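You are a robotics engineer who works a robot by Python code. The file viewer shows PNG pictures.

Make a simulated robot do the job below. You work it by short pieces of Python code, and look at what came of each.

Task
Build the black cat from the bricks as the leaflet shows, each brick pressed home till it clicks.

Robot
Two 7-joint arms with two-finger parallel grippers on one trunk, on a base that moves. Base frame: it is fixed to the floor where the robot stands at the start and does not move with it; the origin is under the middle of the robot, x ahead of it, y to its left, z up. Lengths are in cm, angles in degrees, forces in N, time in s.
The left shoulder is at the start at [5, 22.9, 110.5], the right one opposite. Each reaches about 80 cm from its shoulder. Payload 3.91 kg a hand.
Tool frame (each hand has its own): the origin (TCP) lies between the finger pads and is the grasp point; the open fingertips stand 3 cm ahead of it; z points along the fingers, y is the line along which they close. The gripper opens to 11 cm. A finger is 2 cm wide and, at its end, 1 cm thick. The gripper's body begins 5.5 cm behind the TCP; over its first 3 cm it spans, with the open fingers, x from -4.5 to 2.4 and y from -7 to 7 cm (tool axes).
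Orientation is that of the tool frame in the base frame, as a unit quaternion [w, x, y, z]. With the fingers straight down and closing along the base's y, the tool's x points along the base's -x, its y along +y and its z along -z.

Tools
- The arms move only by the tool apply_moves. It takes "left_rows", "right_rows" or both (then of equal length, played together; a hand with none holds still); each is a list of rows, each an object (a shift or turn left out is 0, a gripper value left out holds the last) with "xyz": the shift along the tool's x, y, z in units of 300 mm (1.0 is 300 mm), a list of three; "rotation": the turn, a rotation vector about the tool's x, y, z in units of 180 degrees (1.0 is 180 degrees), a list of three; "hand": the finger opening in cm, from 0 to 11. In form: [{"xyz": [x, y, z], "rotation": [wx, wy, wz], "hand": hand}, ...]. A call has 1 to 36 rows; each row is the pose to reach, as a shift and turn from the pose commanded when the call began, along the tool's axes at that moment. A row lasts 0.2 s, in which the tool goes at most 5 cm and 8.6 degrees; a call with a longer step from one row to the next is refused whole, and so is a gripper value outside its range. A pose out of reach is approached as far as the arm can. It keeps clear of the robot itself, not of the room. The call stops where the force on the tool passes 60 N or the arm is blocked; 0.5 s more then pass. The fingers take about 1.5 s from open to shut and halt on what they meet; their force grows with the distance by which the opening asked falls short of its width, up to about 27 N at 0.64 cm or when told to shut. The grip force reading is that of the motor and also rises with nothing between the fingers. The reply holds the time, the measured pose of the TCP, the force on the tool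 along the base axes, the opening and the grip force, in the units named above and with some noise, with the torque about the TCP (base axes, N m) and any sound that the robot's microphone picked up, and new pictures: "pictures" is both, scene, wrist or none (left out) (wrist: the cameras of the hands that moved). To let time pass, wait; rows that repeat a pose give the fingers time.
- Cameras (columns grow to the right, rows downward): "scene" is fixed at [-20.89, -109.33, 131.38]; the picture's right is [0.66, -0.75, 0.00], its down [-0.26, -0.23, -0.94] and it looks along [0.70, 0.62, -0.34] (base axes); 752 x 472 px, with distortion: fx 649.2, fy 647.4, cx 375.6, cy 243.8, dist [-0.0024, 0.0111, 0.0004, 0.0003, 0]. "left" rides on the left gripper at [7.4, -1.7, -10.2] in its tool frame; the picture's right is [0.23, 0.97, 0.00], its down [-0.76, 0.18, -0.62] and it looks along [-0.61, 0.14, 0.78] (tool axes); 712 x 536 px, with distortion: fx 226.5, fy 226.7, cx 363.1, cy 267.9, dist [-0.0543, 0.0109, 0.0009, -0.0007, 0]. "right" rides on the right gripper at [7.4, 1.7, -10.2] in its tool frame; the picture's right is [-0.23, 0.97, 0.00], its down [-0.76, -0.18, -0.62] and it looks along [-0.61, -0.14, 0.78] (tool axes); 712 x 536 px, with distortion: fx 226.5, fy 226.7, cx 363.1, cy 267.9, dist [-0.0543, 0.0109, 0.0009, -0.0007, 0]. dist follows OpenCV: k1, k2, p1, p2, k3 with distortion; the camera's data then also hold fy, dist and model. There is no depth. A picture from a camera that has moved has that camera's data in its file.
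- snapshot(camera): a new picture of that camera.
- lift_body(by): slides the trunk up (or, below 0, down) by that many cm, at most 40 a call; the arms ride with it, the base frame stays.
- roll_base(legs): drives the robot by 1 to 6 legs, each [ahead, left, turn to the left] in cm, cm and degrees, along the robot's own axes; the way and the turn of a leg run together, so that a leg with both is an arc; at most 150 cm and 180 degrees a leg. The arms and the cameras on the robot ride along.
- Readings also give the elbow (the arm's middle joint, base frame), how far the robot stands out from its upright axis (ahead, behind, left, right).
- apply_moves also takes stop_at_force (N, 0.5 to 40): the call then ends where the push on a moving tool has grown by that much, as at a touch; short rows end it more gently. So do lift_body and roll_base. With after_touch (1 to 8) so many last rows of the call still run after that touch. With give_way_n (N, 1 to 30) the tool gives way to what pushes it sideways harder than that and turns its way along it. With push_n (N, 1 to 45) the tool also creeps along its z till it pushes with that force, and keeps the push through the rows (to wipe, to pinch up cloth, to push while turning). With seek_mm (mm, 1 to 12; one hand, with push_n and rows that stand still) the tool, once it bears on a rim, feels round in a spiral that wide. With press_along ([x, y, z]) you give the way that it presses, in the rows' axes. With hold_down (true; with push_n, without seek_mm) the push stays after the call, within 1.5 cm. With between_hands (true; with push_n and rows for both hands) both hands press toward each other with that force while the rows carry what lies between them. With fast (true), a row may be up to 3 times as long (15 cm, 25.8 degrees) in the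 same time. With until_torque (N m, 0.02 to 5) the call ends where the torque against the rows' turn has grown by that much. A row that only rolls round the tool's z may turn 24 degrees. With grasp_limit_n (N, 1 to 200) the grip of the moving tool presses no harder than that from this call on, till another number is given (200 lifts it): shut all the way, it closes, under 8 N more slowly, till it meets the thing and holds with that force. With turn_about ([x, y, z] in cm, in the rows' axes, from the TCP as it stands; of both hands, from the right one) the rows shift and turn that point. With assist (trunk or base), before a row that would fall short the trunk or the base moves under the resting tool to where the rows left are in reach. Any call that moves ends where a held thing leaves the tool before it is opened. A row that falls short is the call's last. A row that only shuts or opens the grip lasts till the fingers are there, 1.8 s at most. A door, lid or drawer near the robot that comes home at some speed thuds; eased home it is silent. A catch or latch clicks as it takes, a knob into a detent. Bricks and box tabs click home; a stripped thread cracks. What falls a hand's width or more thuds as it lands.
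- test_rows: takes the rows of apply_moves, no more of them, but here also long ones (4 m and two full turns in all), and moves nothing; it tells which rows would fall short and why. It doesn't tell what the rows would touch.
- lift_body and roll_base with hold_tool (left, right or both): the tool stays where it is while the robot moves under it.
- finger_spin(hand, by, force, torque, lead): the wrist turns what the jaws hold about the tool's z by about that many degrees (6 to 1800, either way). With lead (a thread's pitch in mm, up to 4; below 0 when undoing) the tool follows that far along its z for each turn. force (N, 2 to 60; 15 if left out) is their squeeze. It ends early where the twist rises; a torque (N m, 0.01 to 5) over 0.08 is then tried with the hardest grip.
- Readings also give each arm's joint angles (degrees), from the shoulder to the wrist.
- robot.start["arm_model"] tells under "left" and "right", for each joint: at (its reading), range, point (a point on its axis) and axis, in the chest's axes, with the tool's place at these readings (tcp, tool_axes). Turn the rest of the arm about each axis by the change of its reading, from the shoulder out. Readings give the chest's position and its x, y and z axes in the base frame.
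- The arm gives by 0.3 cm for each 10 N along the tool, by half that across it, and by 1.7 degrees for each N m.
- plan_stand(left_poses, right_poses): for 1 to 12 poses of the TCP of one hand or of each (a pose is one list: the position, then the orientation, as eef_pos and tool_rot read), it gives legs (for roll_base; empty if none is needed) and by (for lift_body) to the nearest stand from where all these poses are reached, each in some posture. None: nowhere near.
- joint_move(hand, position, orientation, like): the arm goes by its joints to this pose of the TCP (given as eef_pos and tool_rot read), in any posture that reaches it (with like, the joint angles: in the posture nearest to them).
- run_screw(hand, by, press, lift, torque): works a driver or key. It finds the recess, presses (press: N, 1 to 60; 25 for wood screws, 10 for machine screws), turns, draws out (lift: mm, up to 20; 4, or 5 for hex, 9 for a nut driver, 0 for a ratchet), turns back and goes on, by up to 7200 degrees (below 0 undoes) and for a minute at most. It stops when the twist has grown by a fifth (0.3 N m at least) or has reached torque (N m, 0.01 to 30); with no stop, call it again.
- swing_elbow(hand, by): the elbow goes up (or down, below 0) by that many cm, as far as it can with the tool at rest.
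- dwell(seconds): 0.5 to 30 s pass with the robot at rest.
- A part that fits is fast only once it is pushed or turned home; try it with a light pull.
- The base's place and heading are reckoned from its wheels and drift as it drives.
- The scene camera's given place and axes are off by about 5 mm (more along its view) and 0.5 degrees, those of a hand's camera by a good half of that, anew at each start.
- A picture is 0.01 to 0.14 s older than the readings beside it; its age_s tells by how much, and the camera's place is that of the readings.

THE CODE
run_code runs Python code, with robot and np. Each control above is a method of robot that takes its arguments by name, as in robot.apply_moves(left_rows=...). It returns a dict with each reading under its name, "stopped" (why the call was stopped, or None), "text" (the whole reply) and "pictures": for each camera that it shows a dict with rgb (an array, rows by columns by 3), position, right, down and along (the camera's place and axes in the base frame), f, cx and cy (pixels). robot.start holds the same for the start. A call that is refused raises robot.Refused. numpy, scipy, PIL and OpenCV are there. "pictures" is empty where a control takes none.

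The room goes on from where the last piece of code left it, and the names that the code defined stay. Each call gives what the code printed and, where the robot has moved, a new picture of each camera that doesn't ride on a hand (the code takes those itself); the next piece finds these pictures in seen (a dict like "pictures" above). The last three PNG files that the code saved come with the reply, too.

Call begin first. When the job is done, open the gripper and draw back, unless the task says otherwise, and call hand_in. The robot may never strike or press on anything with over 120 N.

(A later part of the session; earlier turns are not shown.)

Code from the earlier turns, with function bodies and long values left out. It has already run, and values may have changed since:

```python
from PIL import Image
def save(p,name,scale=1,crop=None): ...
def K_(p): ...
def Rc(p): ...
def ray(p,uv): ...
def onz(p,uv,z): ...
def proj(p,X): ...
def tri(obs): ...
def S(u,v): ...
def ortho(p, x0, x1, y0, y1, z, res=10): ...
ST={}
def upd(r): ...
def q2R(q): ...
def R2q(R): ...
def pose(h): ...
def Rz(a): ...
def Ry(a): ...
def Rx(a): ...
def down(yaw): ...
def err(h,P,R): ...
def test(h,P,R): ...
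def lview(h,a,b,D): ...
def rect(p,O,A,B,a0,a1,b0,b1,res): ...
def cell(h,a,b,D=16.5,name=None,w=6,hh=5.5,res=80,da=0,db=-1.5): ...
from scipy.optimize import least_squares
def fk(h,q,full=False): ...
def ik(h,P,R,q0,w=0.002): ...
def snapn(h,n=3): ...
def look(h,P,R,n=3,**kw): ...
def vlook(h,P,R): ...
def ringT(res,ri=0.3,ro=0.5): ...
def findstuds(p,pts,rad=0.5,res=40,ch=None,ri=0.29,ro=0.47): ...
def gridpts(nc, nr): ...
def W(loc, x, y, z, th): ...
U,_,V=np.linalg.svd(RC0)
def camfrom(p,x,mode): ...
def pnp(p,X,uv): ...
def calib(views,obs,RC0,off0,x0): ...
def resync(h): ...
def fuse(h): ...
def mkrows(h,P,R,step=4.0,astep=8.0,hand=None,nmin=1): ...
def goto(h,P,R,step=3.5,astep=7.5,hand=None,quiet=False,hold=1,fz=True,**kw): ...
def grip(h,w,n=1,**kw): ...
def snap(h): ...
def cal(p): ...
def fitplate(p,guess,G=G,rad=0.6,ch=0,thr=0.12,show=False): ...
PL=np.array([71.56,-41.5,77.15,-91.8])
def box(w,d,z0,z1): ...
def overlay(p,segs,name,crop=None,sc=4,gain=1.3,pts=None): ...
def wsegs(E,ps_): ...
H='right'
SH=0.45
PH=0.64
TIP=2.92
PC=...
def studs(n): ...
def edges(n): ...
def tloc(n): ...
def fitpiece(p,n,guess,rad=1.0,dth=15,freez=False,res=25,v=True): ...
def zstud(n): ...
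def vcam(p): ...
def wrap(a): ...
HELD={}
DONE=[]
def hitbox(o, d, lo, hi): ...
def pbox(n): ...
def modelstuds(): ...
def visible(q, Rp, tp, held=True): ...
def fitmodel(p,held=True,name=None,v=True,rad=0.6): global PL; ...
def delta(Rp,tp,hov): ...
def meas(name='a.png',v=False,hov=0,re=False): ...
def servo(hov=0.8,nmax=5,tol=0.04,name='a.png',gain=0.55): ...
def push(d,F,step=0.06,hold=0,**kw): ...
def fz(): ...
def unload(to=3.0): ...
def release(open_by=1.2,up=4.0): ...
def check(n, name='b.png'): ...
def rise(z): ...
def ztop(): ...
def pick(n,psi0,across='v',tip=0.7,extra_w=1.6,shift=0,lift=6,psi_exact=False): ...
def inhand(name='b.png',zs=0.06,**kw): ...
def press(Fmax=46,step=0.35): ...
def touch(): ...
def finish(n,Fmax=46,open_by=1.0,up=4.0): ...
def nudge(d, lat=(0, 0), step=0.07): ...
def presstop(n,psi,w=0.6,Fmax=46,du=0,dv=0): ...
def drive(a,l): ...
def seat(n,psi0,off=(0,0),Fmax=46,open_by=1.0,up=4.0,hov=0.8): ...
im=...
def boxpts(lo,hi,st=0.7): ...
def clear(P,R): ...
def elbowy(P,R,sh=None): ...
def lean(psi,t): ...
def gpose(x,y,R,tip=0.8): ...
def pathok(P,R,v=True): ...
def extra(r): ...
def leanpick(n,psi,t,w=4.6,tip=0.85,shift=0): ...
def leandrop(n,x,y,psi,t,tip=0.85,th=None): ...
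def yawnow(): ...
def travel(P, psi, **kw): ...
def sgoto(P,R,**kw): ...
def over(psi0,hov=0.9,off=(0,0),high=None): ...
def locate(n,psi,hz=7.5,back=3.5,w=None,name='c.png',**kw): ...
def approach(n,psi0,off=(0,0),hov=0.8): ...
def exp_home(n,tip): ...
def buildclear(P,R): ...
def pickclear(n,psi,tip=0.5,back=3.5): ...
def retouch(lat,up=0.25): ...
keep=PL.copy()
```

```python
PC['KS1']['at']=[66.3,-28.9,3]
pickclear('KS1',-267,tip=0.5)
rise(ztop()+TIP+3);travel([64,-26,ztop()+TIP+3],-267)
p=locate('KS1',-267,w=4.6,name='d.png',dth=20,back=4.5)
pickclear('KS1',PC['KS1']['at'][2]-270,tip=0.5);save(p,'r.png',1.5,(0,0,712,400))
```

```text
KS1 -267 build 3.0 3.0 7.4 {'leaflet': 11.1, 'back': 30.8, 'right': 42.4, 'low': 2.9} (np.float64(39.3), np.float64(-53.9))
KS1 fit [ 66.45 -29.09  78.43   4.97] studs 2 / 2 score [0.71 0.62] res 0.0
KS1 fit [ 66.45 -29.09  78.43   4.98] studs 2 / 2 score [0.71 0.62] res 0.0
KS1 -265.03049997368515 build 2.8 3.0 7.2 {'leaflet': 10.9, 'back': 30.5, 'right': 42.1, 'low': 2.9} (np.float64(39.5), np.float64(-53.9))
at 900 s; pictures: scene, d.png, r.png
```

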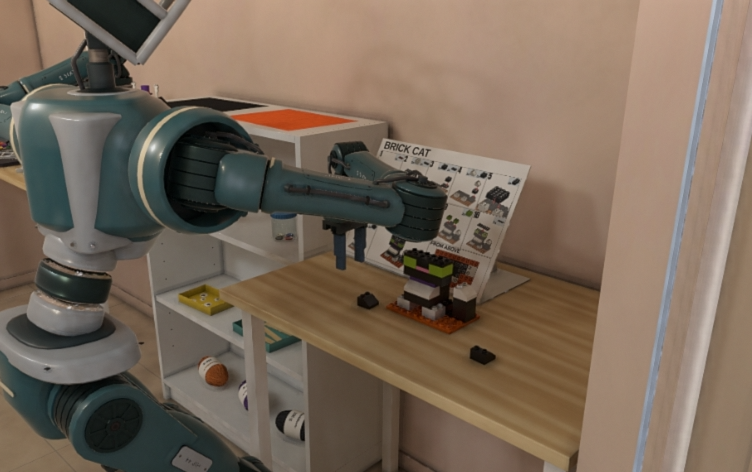

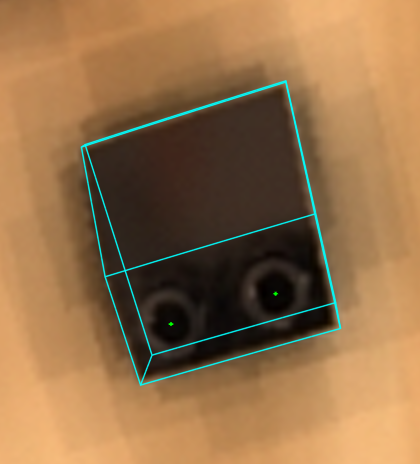

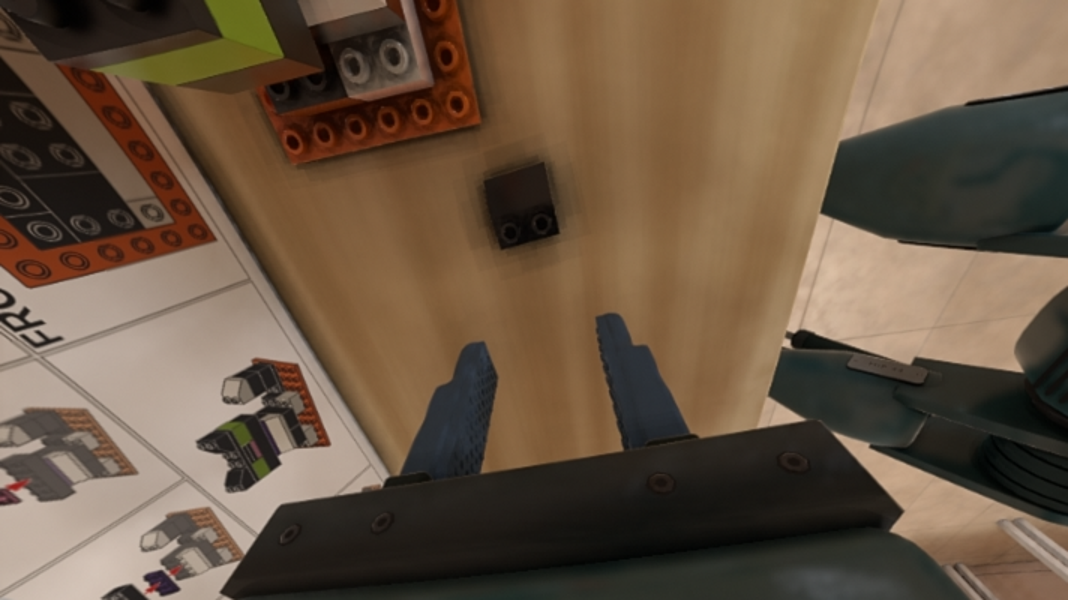

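```python
def inhand(name='b.png',zs=0.07,**kw):
    p=snapn(H);q=vcam(p);n=HELD['n'];g0=HELD['g'];a0=90*round(g0[3]/90)
    f0=g0+[-0.04,-0.02,0.05,0.3]
    g=studs(n);d,s=findstuds(q,W(g,*f0),0.28);ok=s>0.15;uv=proj(q,d[ok])
    t=least_squares(lambda y:np.r_[(proj(q,W(g[ok],*y))-uv).ravel()/0.4,(y[0]-f0[0])/0.05,(y[1]+0.02)/0.015,(y[2]-f0[2])/zs,(y[3]-a0-0.3)/0.12],f0,loss='soft_l1')
    HELD['f']=t.x;print('scores',s.round(2),'in hand',t.x.round(2),'expected',g0.round(2))
    if name: overlay(q,wsegs(edges(n),HELD['f']),name,sc=5,pts=W(studs(n),*HELD['f']),gain=1.8)
    return p
if pick('KS1',-265,across='u',extra_w=1.3,shift=-0.25,tip=0.5):
    inhand(name='c.png');approach('KS1',-271);exp_home('KS1',0.5)
```

```text
pick psi -265.0
right at [66.59, -28.79, 79.43] err [-0.16 -0.05  0.05] [0. 0. 0.] F [0.7, 0.5, -0.1] w 4.56 stopped None 
grip 3.08 26.9 F [0.7, 0.1, -0.2] None 
scores [0.72 0.76] in hand [ -0.24  -0.01  -0.97 -89.7 ] expected [ -0.25   0.    -1.05 -90.  ]
psi -271.6
plate [ 72.2  -40.95  77.16 -91.43] tilt [0.2  0.14] studs 19 / 19 res 0.25
  piece off [-0.068  0.005  1.079] angles [ 0.15 -0.    0.23] F [-0.1, 0.2, 0.2] M [0.0, -0.02, 0.01]
  piece off [-0.027  0.042  0.799] angles [ 0.16 -0.04 -0.32] F [-0.2, 0.3, -0.1] M [0.01, 0.03, 0.04]
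  piece off [ 0.056 -0.025  0.78 ] angles [ 0.1  -0.05 -0.31] F [0.1, 0.1, -0.5] M [0.0, -0.01, 0.01]
  piece off [ 0.053 -0.025  0.8  ] angles [ 0.12 -0.02  0.21] F [0.4, -0.3, 0.0] M [0.01, 0.01, -0.04]
  piece off [-0.031  0.051  0.775] angles [ 0.13 -0.09  0.17] F [0.0, -0.5, -0.2] M [-0.01, 0.01, 0.0]
right at [72.27, -36.01, 91.24] err [ 0.05  0.14 -0.66] [-0.  -0.  -0.1] F [-1.3, -0.1, 0.2] w 3.03 stopped stopped in row 11 (right hand): the force on the tool changed by as much as was asked; the commanded pose now lies on the row's line, as far along as the tool got 
  piece off [-0.009  0.013  0.414] angles [-0.22  0.33  0.11] F [-0.3, 1.0, -0.3] M [0.02, -0.03, 0.07]
expected tcp z at home 91.0 now 91.41
at 916 s; pictures: scene, c.png, a.png
```

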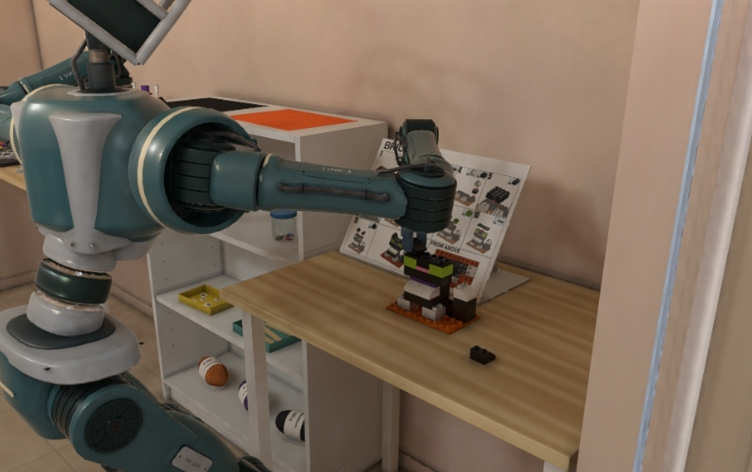

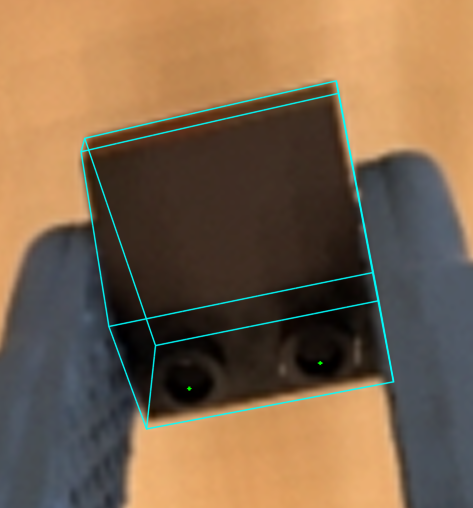

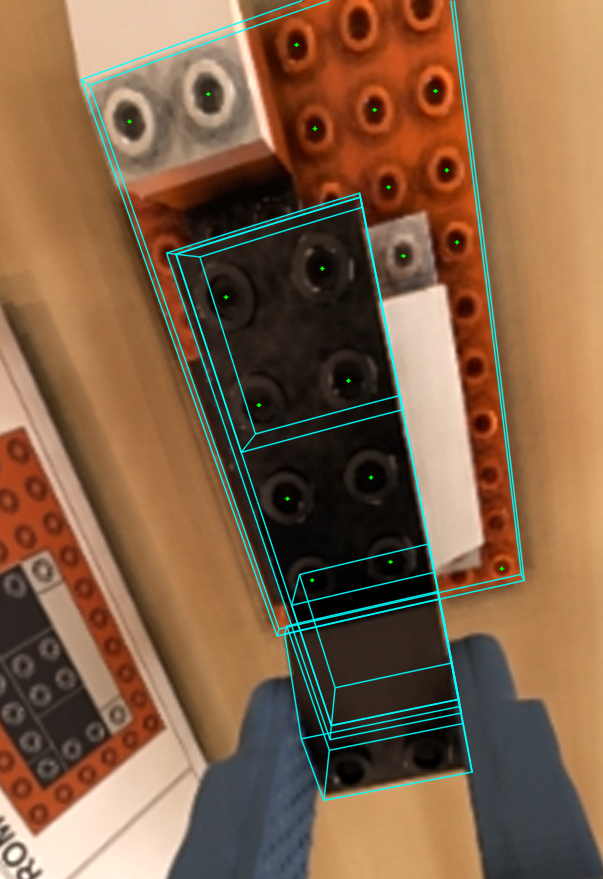

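```python
finish('KS1',Fmax=22)
```

```text
F [-2.0, -1.3, 5.9] z 91.38  
   F [-0.7, -0.5, 11.8] z 91.25  
   F [-1.4, -1.3, 14.6] z 91.07  heard: click
  piece off [-0.015  0.013  0.082] angles [-0.1   0.25  0.03] F [-0.5, -0.9, 14.4] M [-0.13, 0.13, -0.03]
unloaded [0.5, -0.6, 2.8]
grip 4.25 0.1 F [0.5, 0.2, 0.3] None 
plate [ 72.17 -41.08  77.22 -91.29] tilt [0.12 0.2 ] studs 24 / 24 res 0.17
KS1 off its place by [0.02 0.01 0.09] 0.7
at 927 s; pictures: scene, a.png, b.png
```

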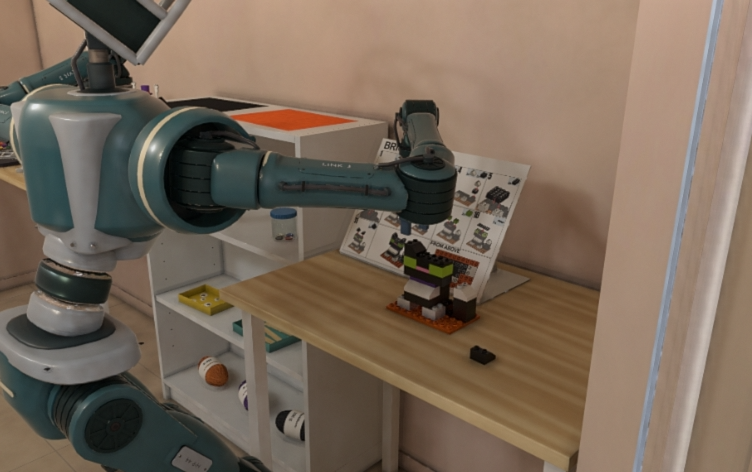

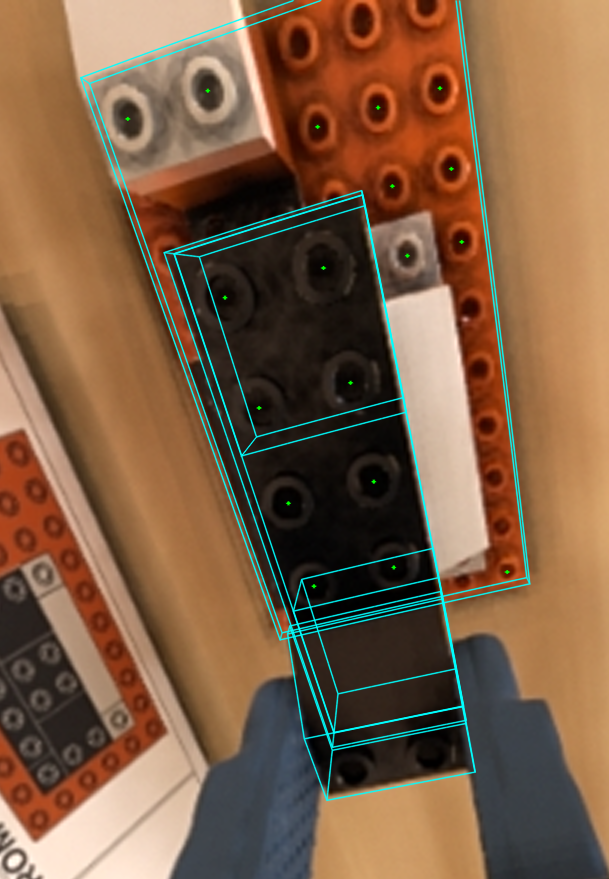

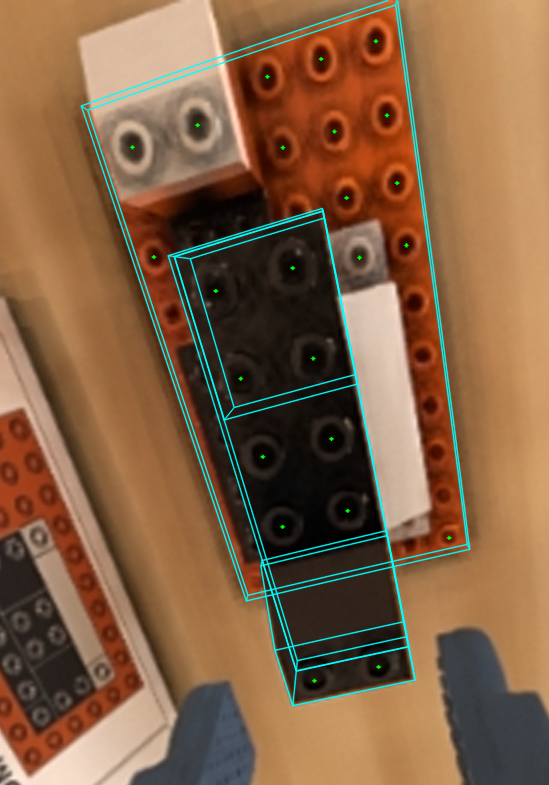

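```python
PC['KS2']['at']=[63.9,-58.1,88]
pickclear('KS2',-182)
p=locate('KS2',-182,w=4.6,name='d.png',dth=20)
if pick('KS2',-182,across='u',extra_w=1.3,shift=-0.25,tip=0.5):
    inhand(name='c.png');approach('KS2',-91);exp_home('KS2',0.5)
```

```text
KS2 -182 build 6.2 7.5 11.2 {'leaflet': 16.5, 'back': 29.3, 'right': 17.3, 'low': 2.9} (np.float64(44.9), np.float64(-62.6))
KS2 fit [ 63.9  -58.15  78.43  87.08] studs 2 / 2 score [0.78 0.74] res 0.07
KS2 fit [ 63.93 -58.16  78.53  87.06] studs 2 / 2 score [0.78 0.74] res 0.01
pick psi -182.9
right at [63.61, -58.24, 79.45] err [0.04 0.1  0.03] [-0.1  0.  -0.2] F [0.6, 0.1, 0.4] w 4.54 stopped None 
grip 3.1 26.8 F [0.2, 0.4, 0.0] None 
scores [0.71 0.69] in hand [ -0.19  -0.01  -0.93 -89.69] expected [ -0.25   0.    -1.05 -90.  ]
psi -91.6
plate [ 72.15 -41.06  77.23 -90.99] tilt [0.01 0.02] studs 14 / 14 res 0.22
  piece off [0.016 0.087 0.81 ] angles [-0.04 -0.17 -0.31] F [0.0, 0.0, 0.1] M [0.0, 0.02, -0.01]
  piece off [0.005 0.091 0.807] angles [ 0.01 -0.19 -0.24] F [0.4, 0.0, 0.2] M [-0.01, 0.01, 0.0]
  piece off [0.008 0.093 0.823] angles [-0.03 -0.2  -0.26] F [0.5, 0.0, -0.6] M [0.01, 0.0, -0.01]
  piece off [ 0.023 -0.062  0.825] angles [0.35 0.14 0.26] F [0.0, -0.2, -0.8] M [0.03, 0.01, 0.05]
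  piece off [0.056 0.036 0.817] angles [-0.02  0.13 -0.01] F [-0.5, 0.4, 0.5] M [-0.04, -0.01, 0.02]
right at [72.16, -42.79, 91.27] err [-0.13 -0.05 -0.69] [0.1 0.1 0.2] F [0.0, 0.1, 0.3] w 3.1 stopped stopped in row 13 (right hand): the force on the tool changed by as much as was asked; the commanded pose now lies on the row's line, as far along as the tool got 
  piece off [0.064 0.014 0.347] angles [-0.14  0.14 -0.31] F [0.3, -1.1, -0.5] M [-0.03, -0.02, -0.03]
expected tcp z at home 91.0 now 91.27
at 951 s; pictures: scene, d.png, c.png, a.png
```

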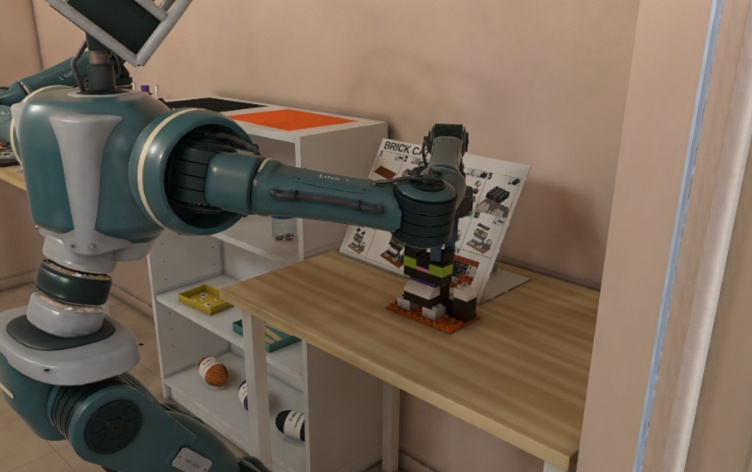

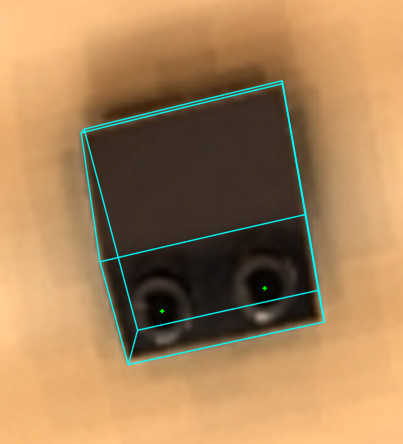

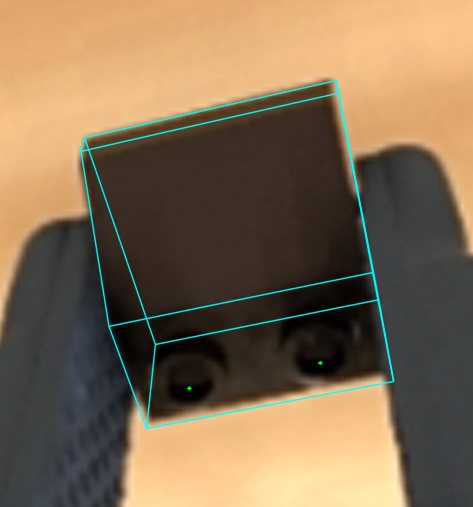

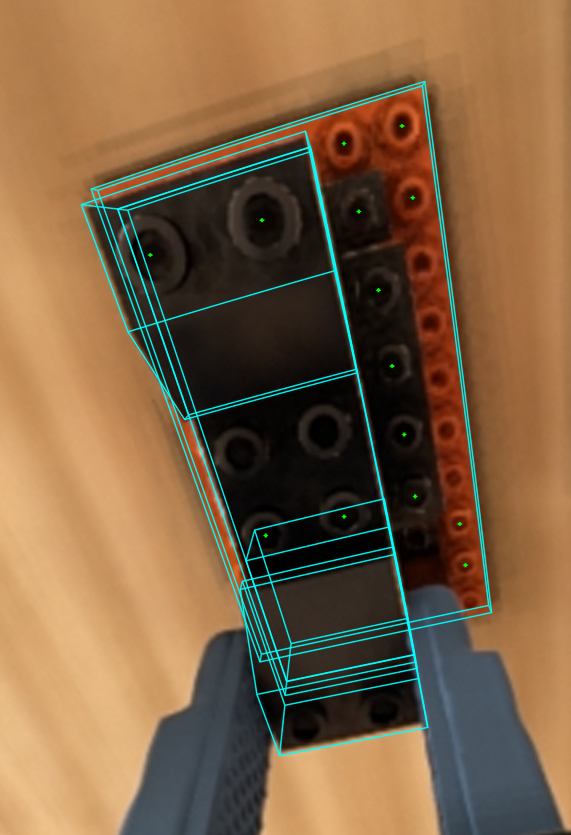

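```python
finish('KS2',Fmax=22)
```

```text
F [-0.2, -0.8, 5.2] z 91.24  
   F [-0.9, -0.9, 7.7] z 91.02  
   F [-0.7, -1.3, 13.0] z 91.05  heard: click
  piece off [0.048 0.005 0.035] angles [ 0.03 -0.02 -0.39] F [-1.3, -1.1, 13.0] M [-0.03, 0.13, -0.04]
unloaded [0.0, 0.4, 3.7]
grip 4.31 0.0 F [0.4, -0.6, 0.5] None 
plate [ 72.32 -41.03  77.12 -90.93] tilt [0.03 0.02] studs 16 / 18 res 0.17
KS2 off its place by [ 0.28 -0.04 -0.09] 1.1
at 962 s; pictures: scene, a.png, b.png
```

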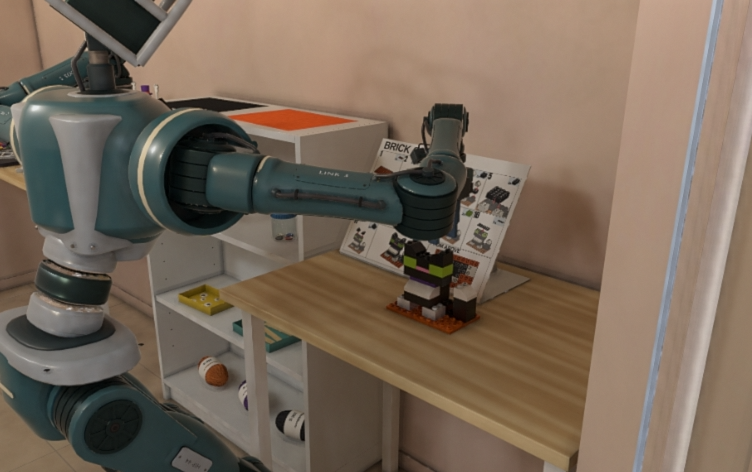

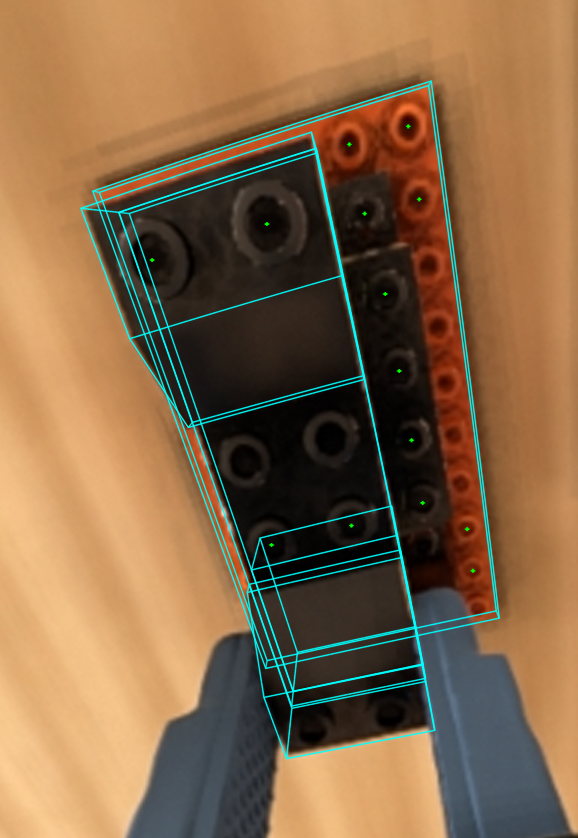

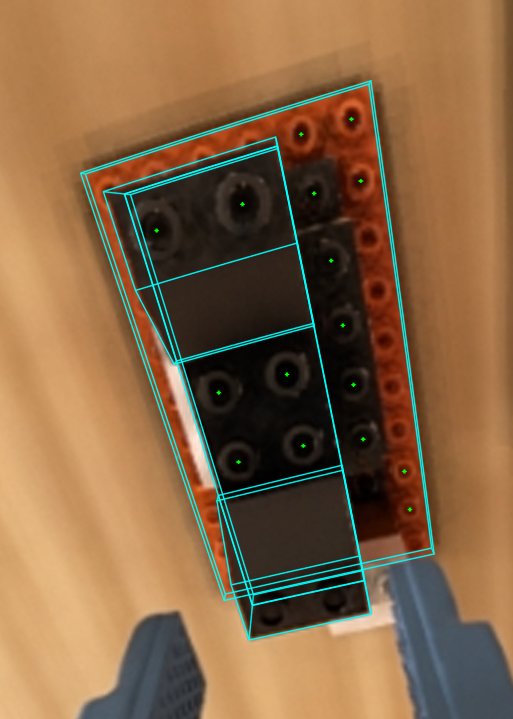

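```python
rise(99);travel([60,-41,100],-10,hand=11)
drive(-12,-6)
print(ST[H+'_eef_pos'],ST['right_elbow'])
RF=Ry(-62)@down(0)
P=np.array([61,-42.7,90.5]);print(buildclear(P,RF),clear(P,RF))
sgoto([56,-43,96],RF);sgoto(P,RF);upd(robot.dwell(seconds=0.5));pf=cal(snapn(H,4))
def allsegs():
    s=wsegs(box(16,9.6,-SH-PH,-SH),PL)
    for n in DONE:
        c,a=tloc(n);s+=[(W(Rz(a)@np.array(u)+c,*PL),W(Rz(a)@np.array(v)+c,*PL)) for u,v in edges(n)]
    return s
U=Rz(PL[3])[:,0];V=Rz(PL[3])[:,1]
im=rect(pf,PL[:3]-1.6*V,U,np.array([0,0,1.]),-10,10,-4,15,50)
Image.fromarray((255*(im/255)**0.65).astype(np.uint8)).save('front.png')
```

```text
[11.72, -15.44, 0.0] None  [47.93, -47.37, 100.04]
[47.93, -47.37, 100.04] [27.95, -67.43, 109.93]
8.7 {'leaflet': np.float64(24.0), 'back': np.float64(40.9), 'right': np.float64(32.8), 'low': np.float64(9.6)}
path [ 61.  -42.7  90.5] {'leaflet': 24.0, 'back': 40.9, 'right': 32.5, 'low': 9.6} elbow y -68.7 L 29.7 right hand would fall short: row 1, 2 (row 1: joint 5 at its end (1 is at the shoulder); short by 0.6 cm and 0.0 degrees; another posture of the arm reaches the last pose; with assist the robot looks for a place from which the rows are in reach)
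Traceback (most recent call last):
  File "code88", line 7, in <module>
    sgoto([56,-43,96],RF);sgoto(P,RF);upd(robot.dwell(seconds=0.5));pf=cal(snapn(H,4))
                          ~~~~~^^^^^^
  File "code57", line 11, in sgoto
    assert pathok(P,R,v=False),'path refused'
           ~~~~~~^^^^^^^^^^^^^
AssertionError: path refused
at 970 s; pictures: scene
```

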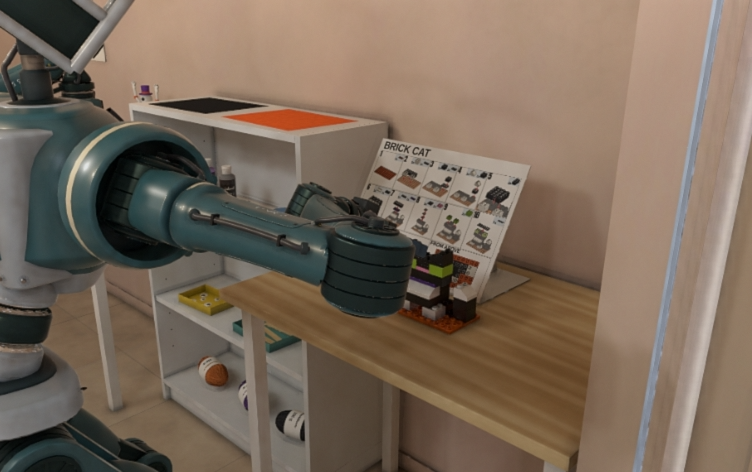

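```python
def allsegs():
    s=wsegs(box(16,9.6,-SH-PH,-SH),PL)
    for n in DONE:
        c,a=tloc(n);s+=[(W(Rz(a)@np.array(u)+c,*PL),W(Rz(a)@np.array(v)+c,*PL)) for u,v in edges(n)]
    return s
U=Rz(PL[3])[:,0];V=Rz(PL[3])[:,1]
RF=Ry(-48)@down(0);P=np.array([64,-42.7,90.5]);print(buildclear(P,RF))
sgoto([58,-43,96],RF);sgoto(P,RF);upd(robot.dwell(seconds=0.5));pf=cal(snapn(H,4));print(pf['position'])
im=rect(pf,PL[:3]-1.6*V,U,np.array([0,0,1.]),-11,11,-6,15,45)
Image.fromarray((255*(im/255)**0.65).astype(np.uint8)).save('front.png')
RF2=Rz(30)@Ry(-45)@down(0);P2=np.array([65,-50,91]);print(buildclear(P2,RF2))
sgoto([61,-46,93],RF)
if pathok(P2,RF2):
    sgoto(P2,RF2);upd(robot.dwell(seconds=0.5));pg=cal(snapn(H,4))
    n_=PL[:3]+[0,0,4]-pg['position'];n_/=np.linalg.norm(n_);A=np.cross(n_,[0,0,1.]);A/=np.linalg.norm(A);B=np.cross(A,n_)
    im=rect(pg,PL[:3]+[0,0,4],A,B,-12,12,-10,12,42);Image.fromarray((255*(im/255)**0.65).astype(np.uint8)).save('side.png')
```

```text
5.5
[ 51.906 -41.006  91.987]
6.7
path [ 65 -50  91] {'leaflet': 19.9, 'back': 34.6, 'right': 18.5, 'low': 13.6} elbow y -68.4 L 41.3 right hand would fall short: row 4 (row 4: joint 7 at its end (1 is at the shoulder); short by 1.0 cm and 5.0 degrees; another posture of the arm reaches the last pose; with assist the robot looks for a place from which the rows are in reach)
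at 974 s; pictures: scene, front.png
```

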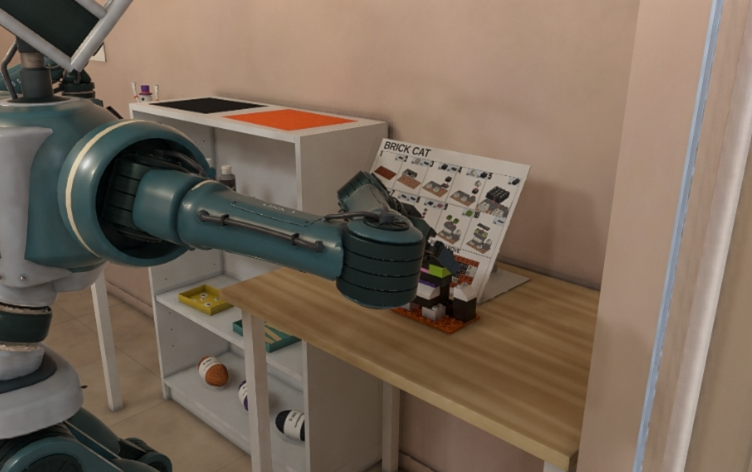

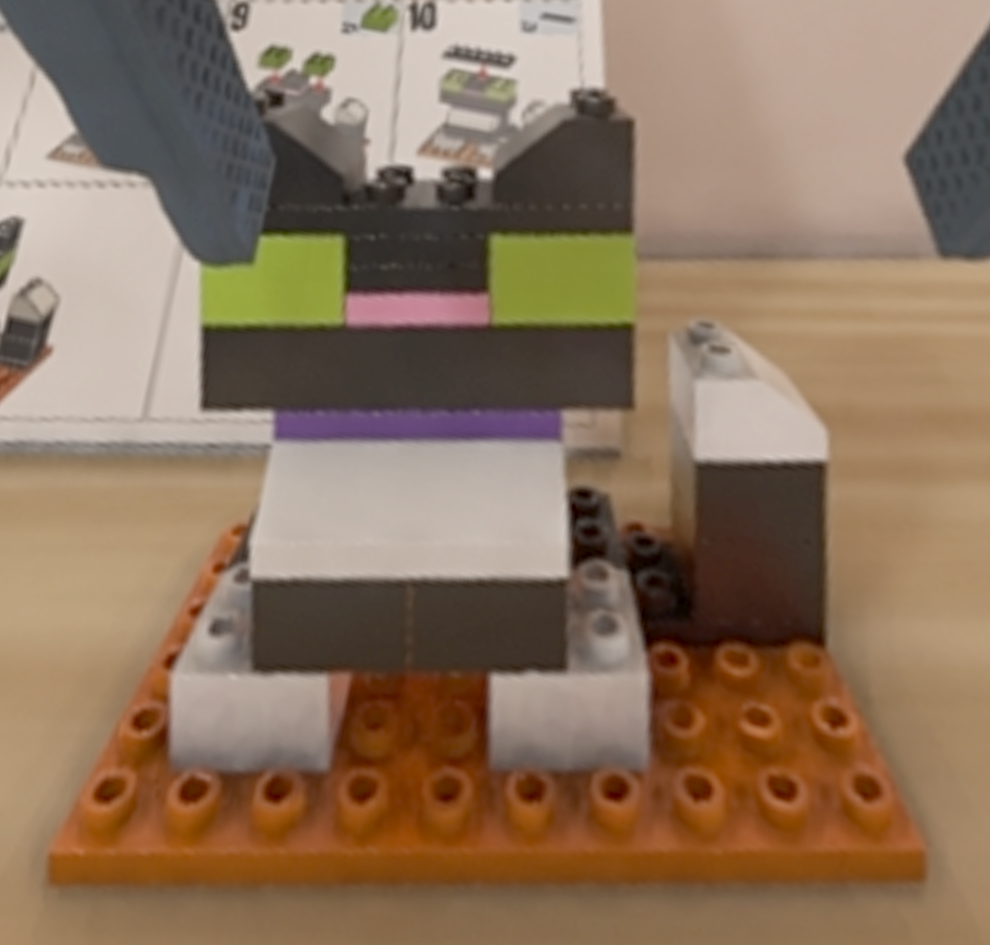

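```python
sgoto([54,-40,102],Ry(-20)@down(0));sgoto([46,-28,106],down(0),hand=11)
upd(robot.dwell(seconds=2));s_=snap('scene')
im=Image.fromarray((255*(s_['rgb']/255)**0.75).astype(np.uint8)).crop((320,125,560,365)).resize((1080,1080),Image.BICUBIC);im.save('final.png')
print(ST['right_gripper_width'],ST['left_gripper_width'],ST['right_eef_pos'],ST['left_eef_pos'],len(DONE))
```

```text
10.94 10.99 [45.98, -27.98, 105.96] [40.06, 30.41, 104.06] 21
at 980 s; pictures: scene, final.png
```

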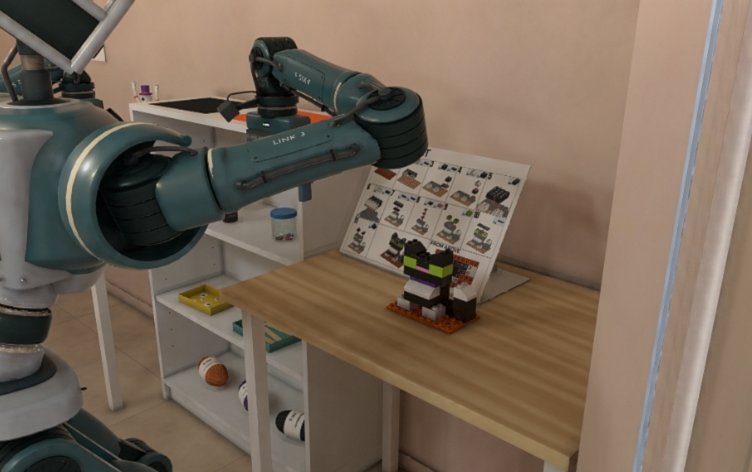

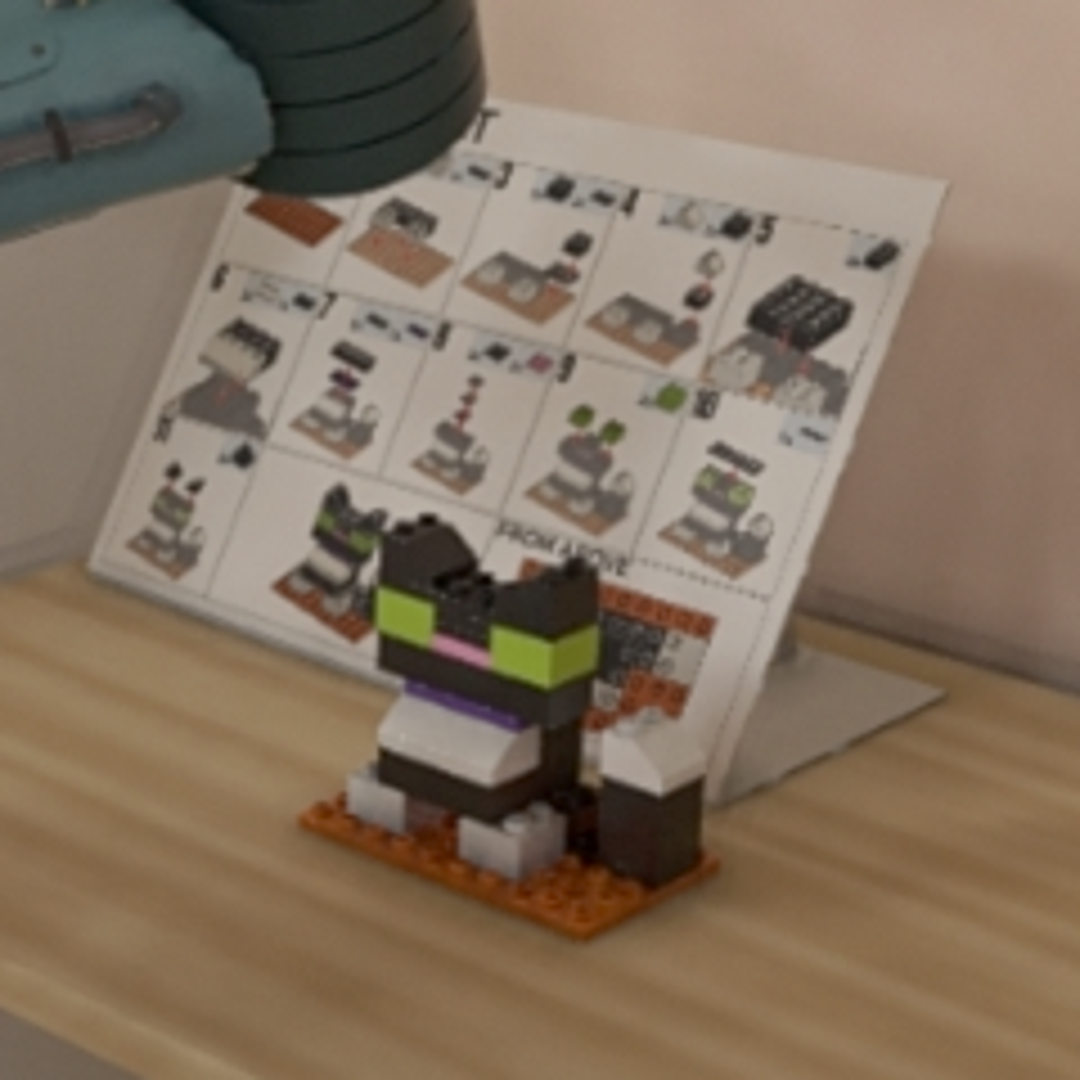

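Request:
hand_in()

```text
Handed in.
```

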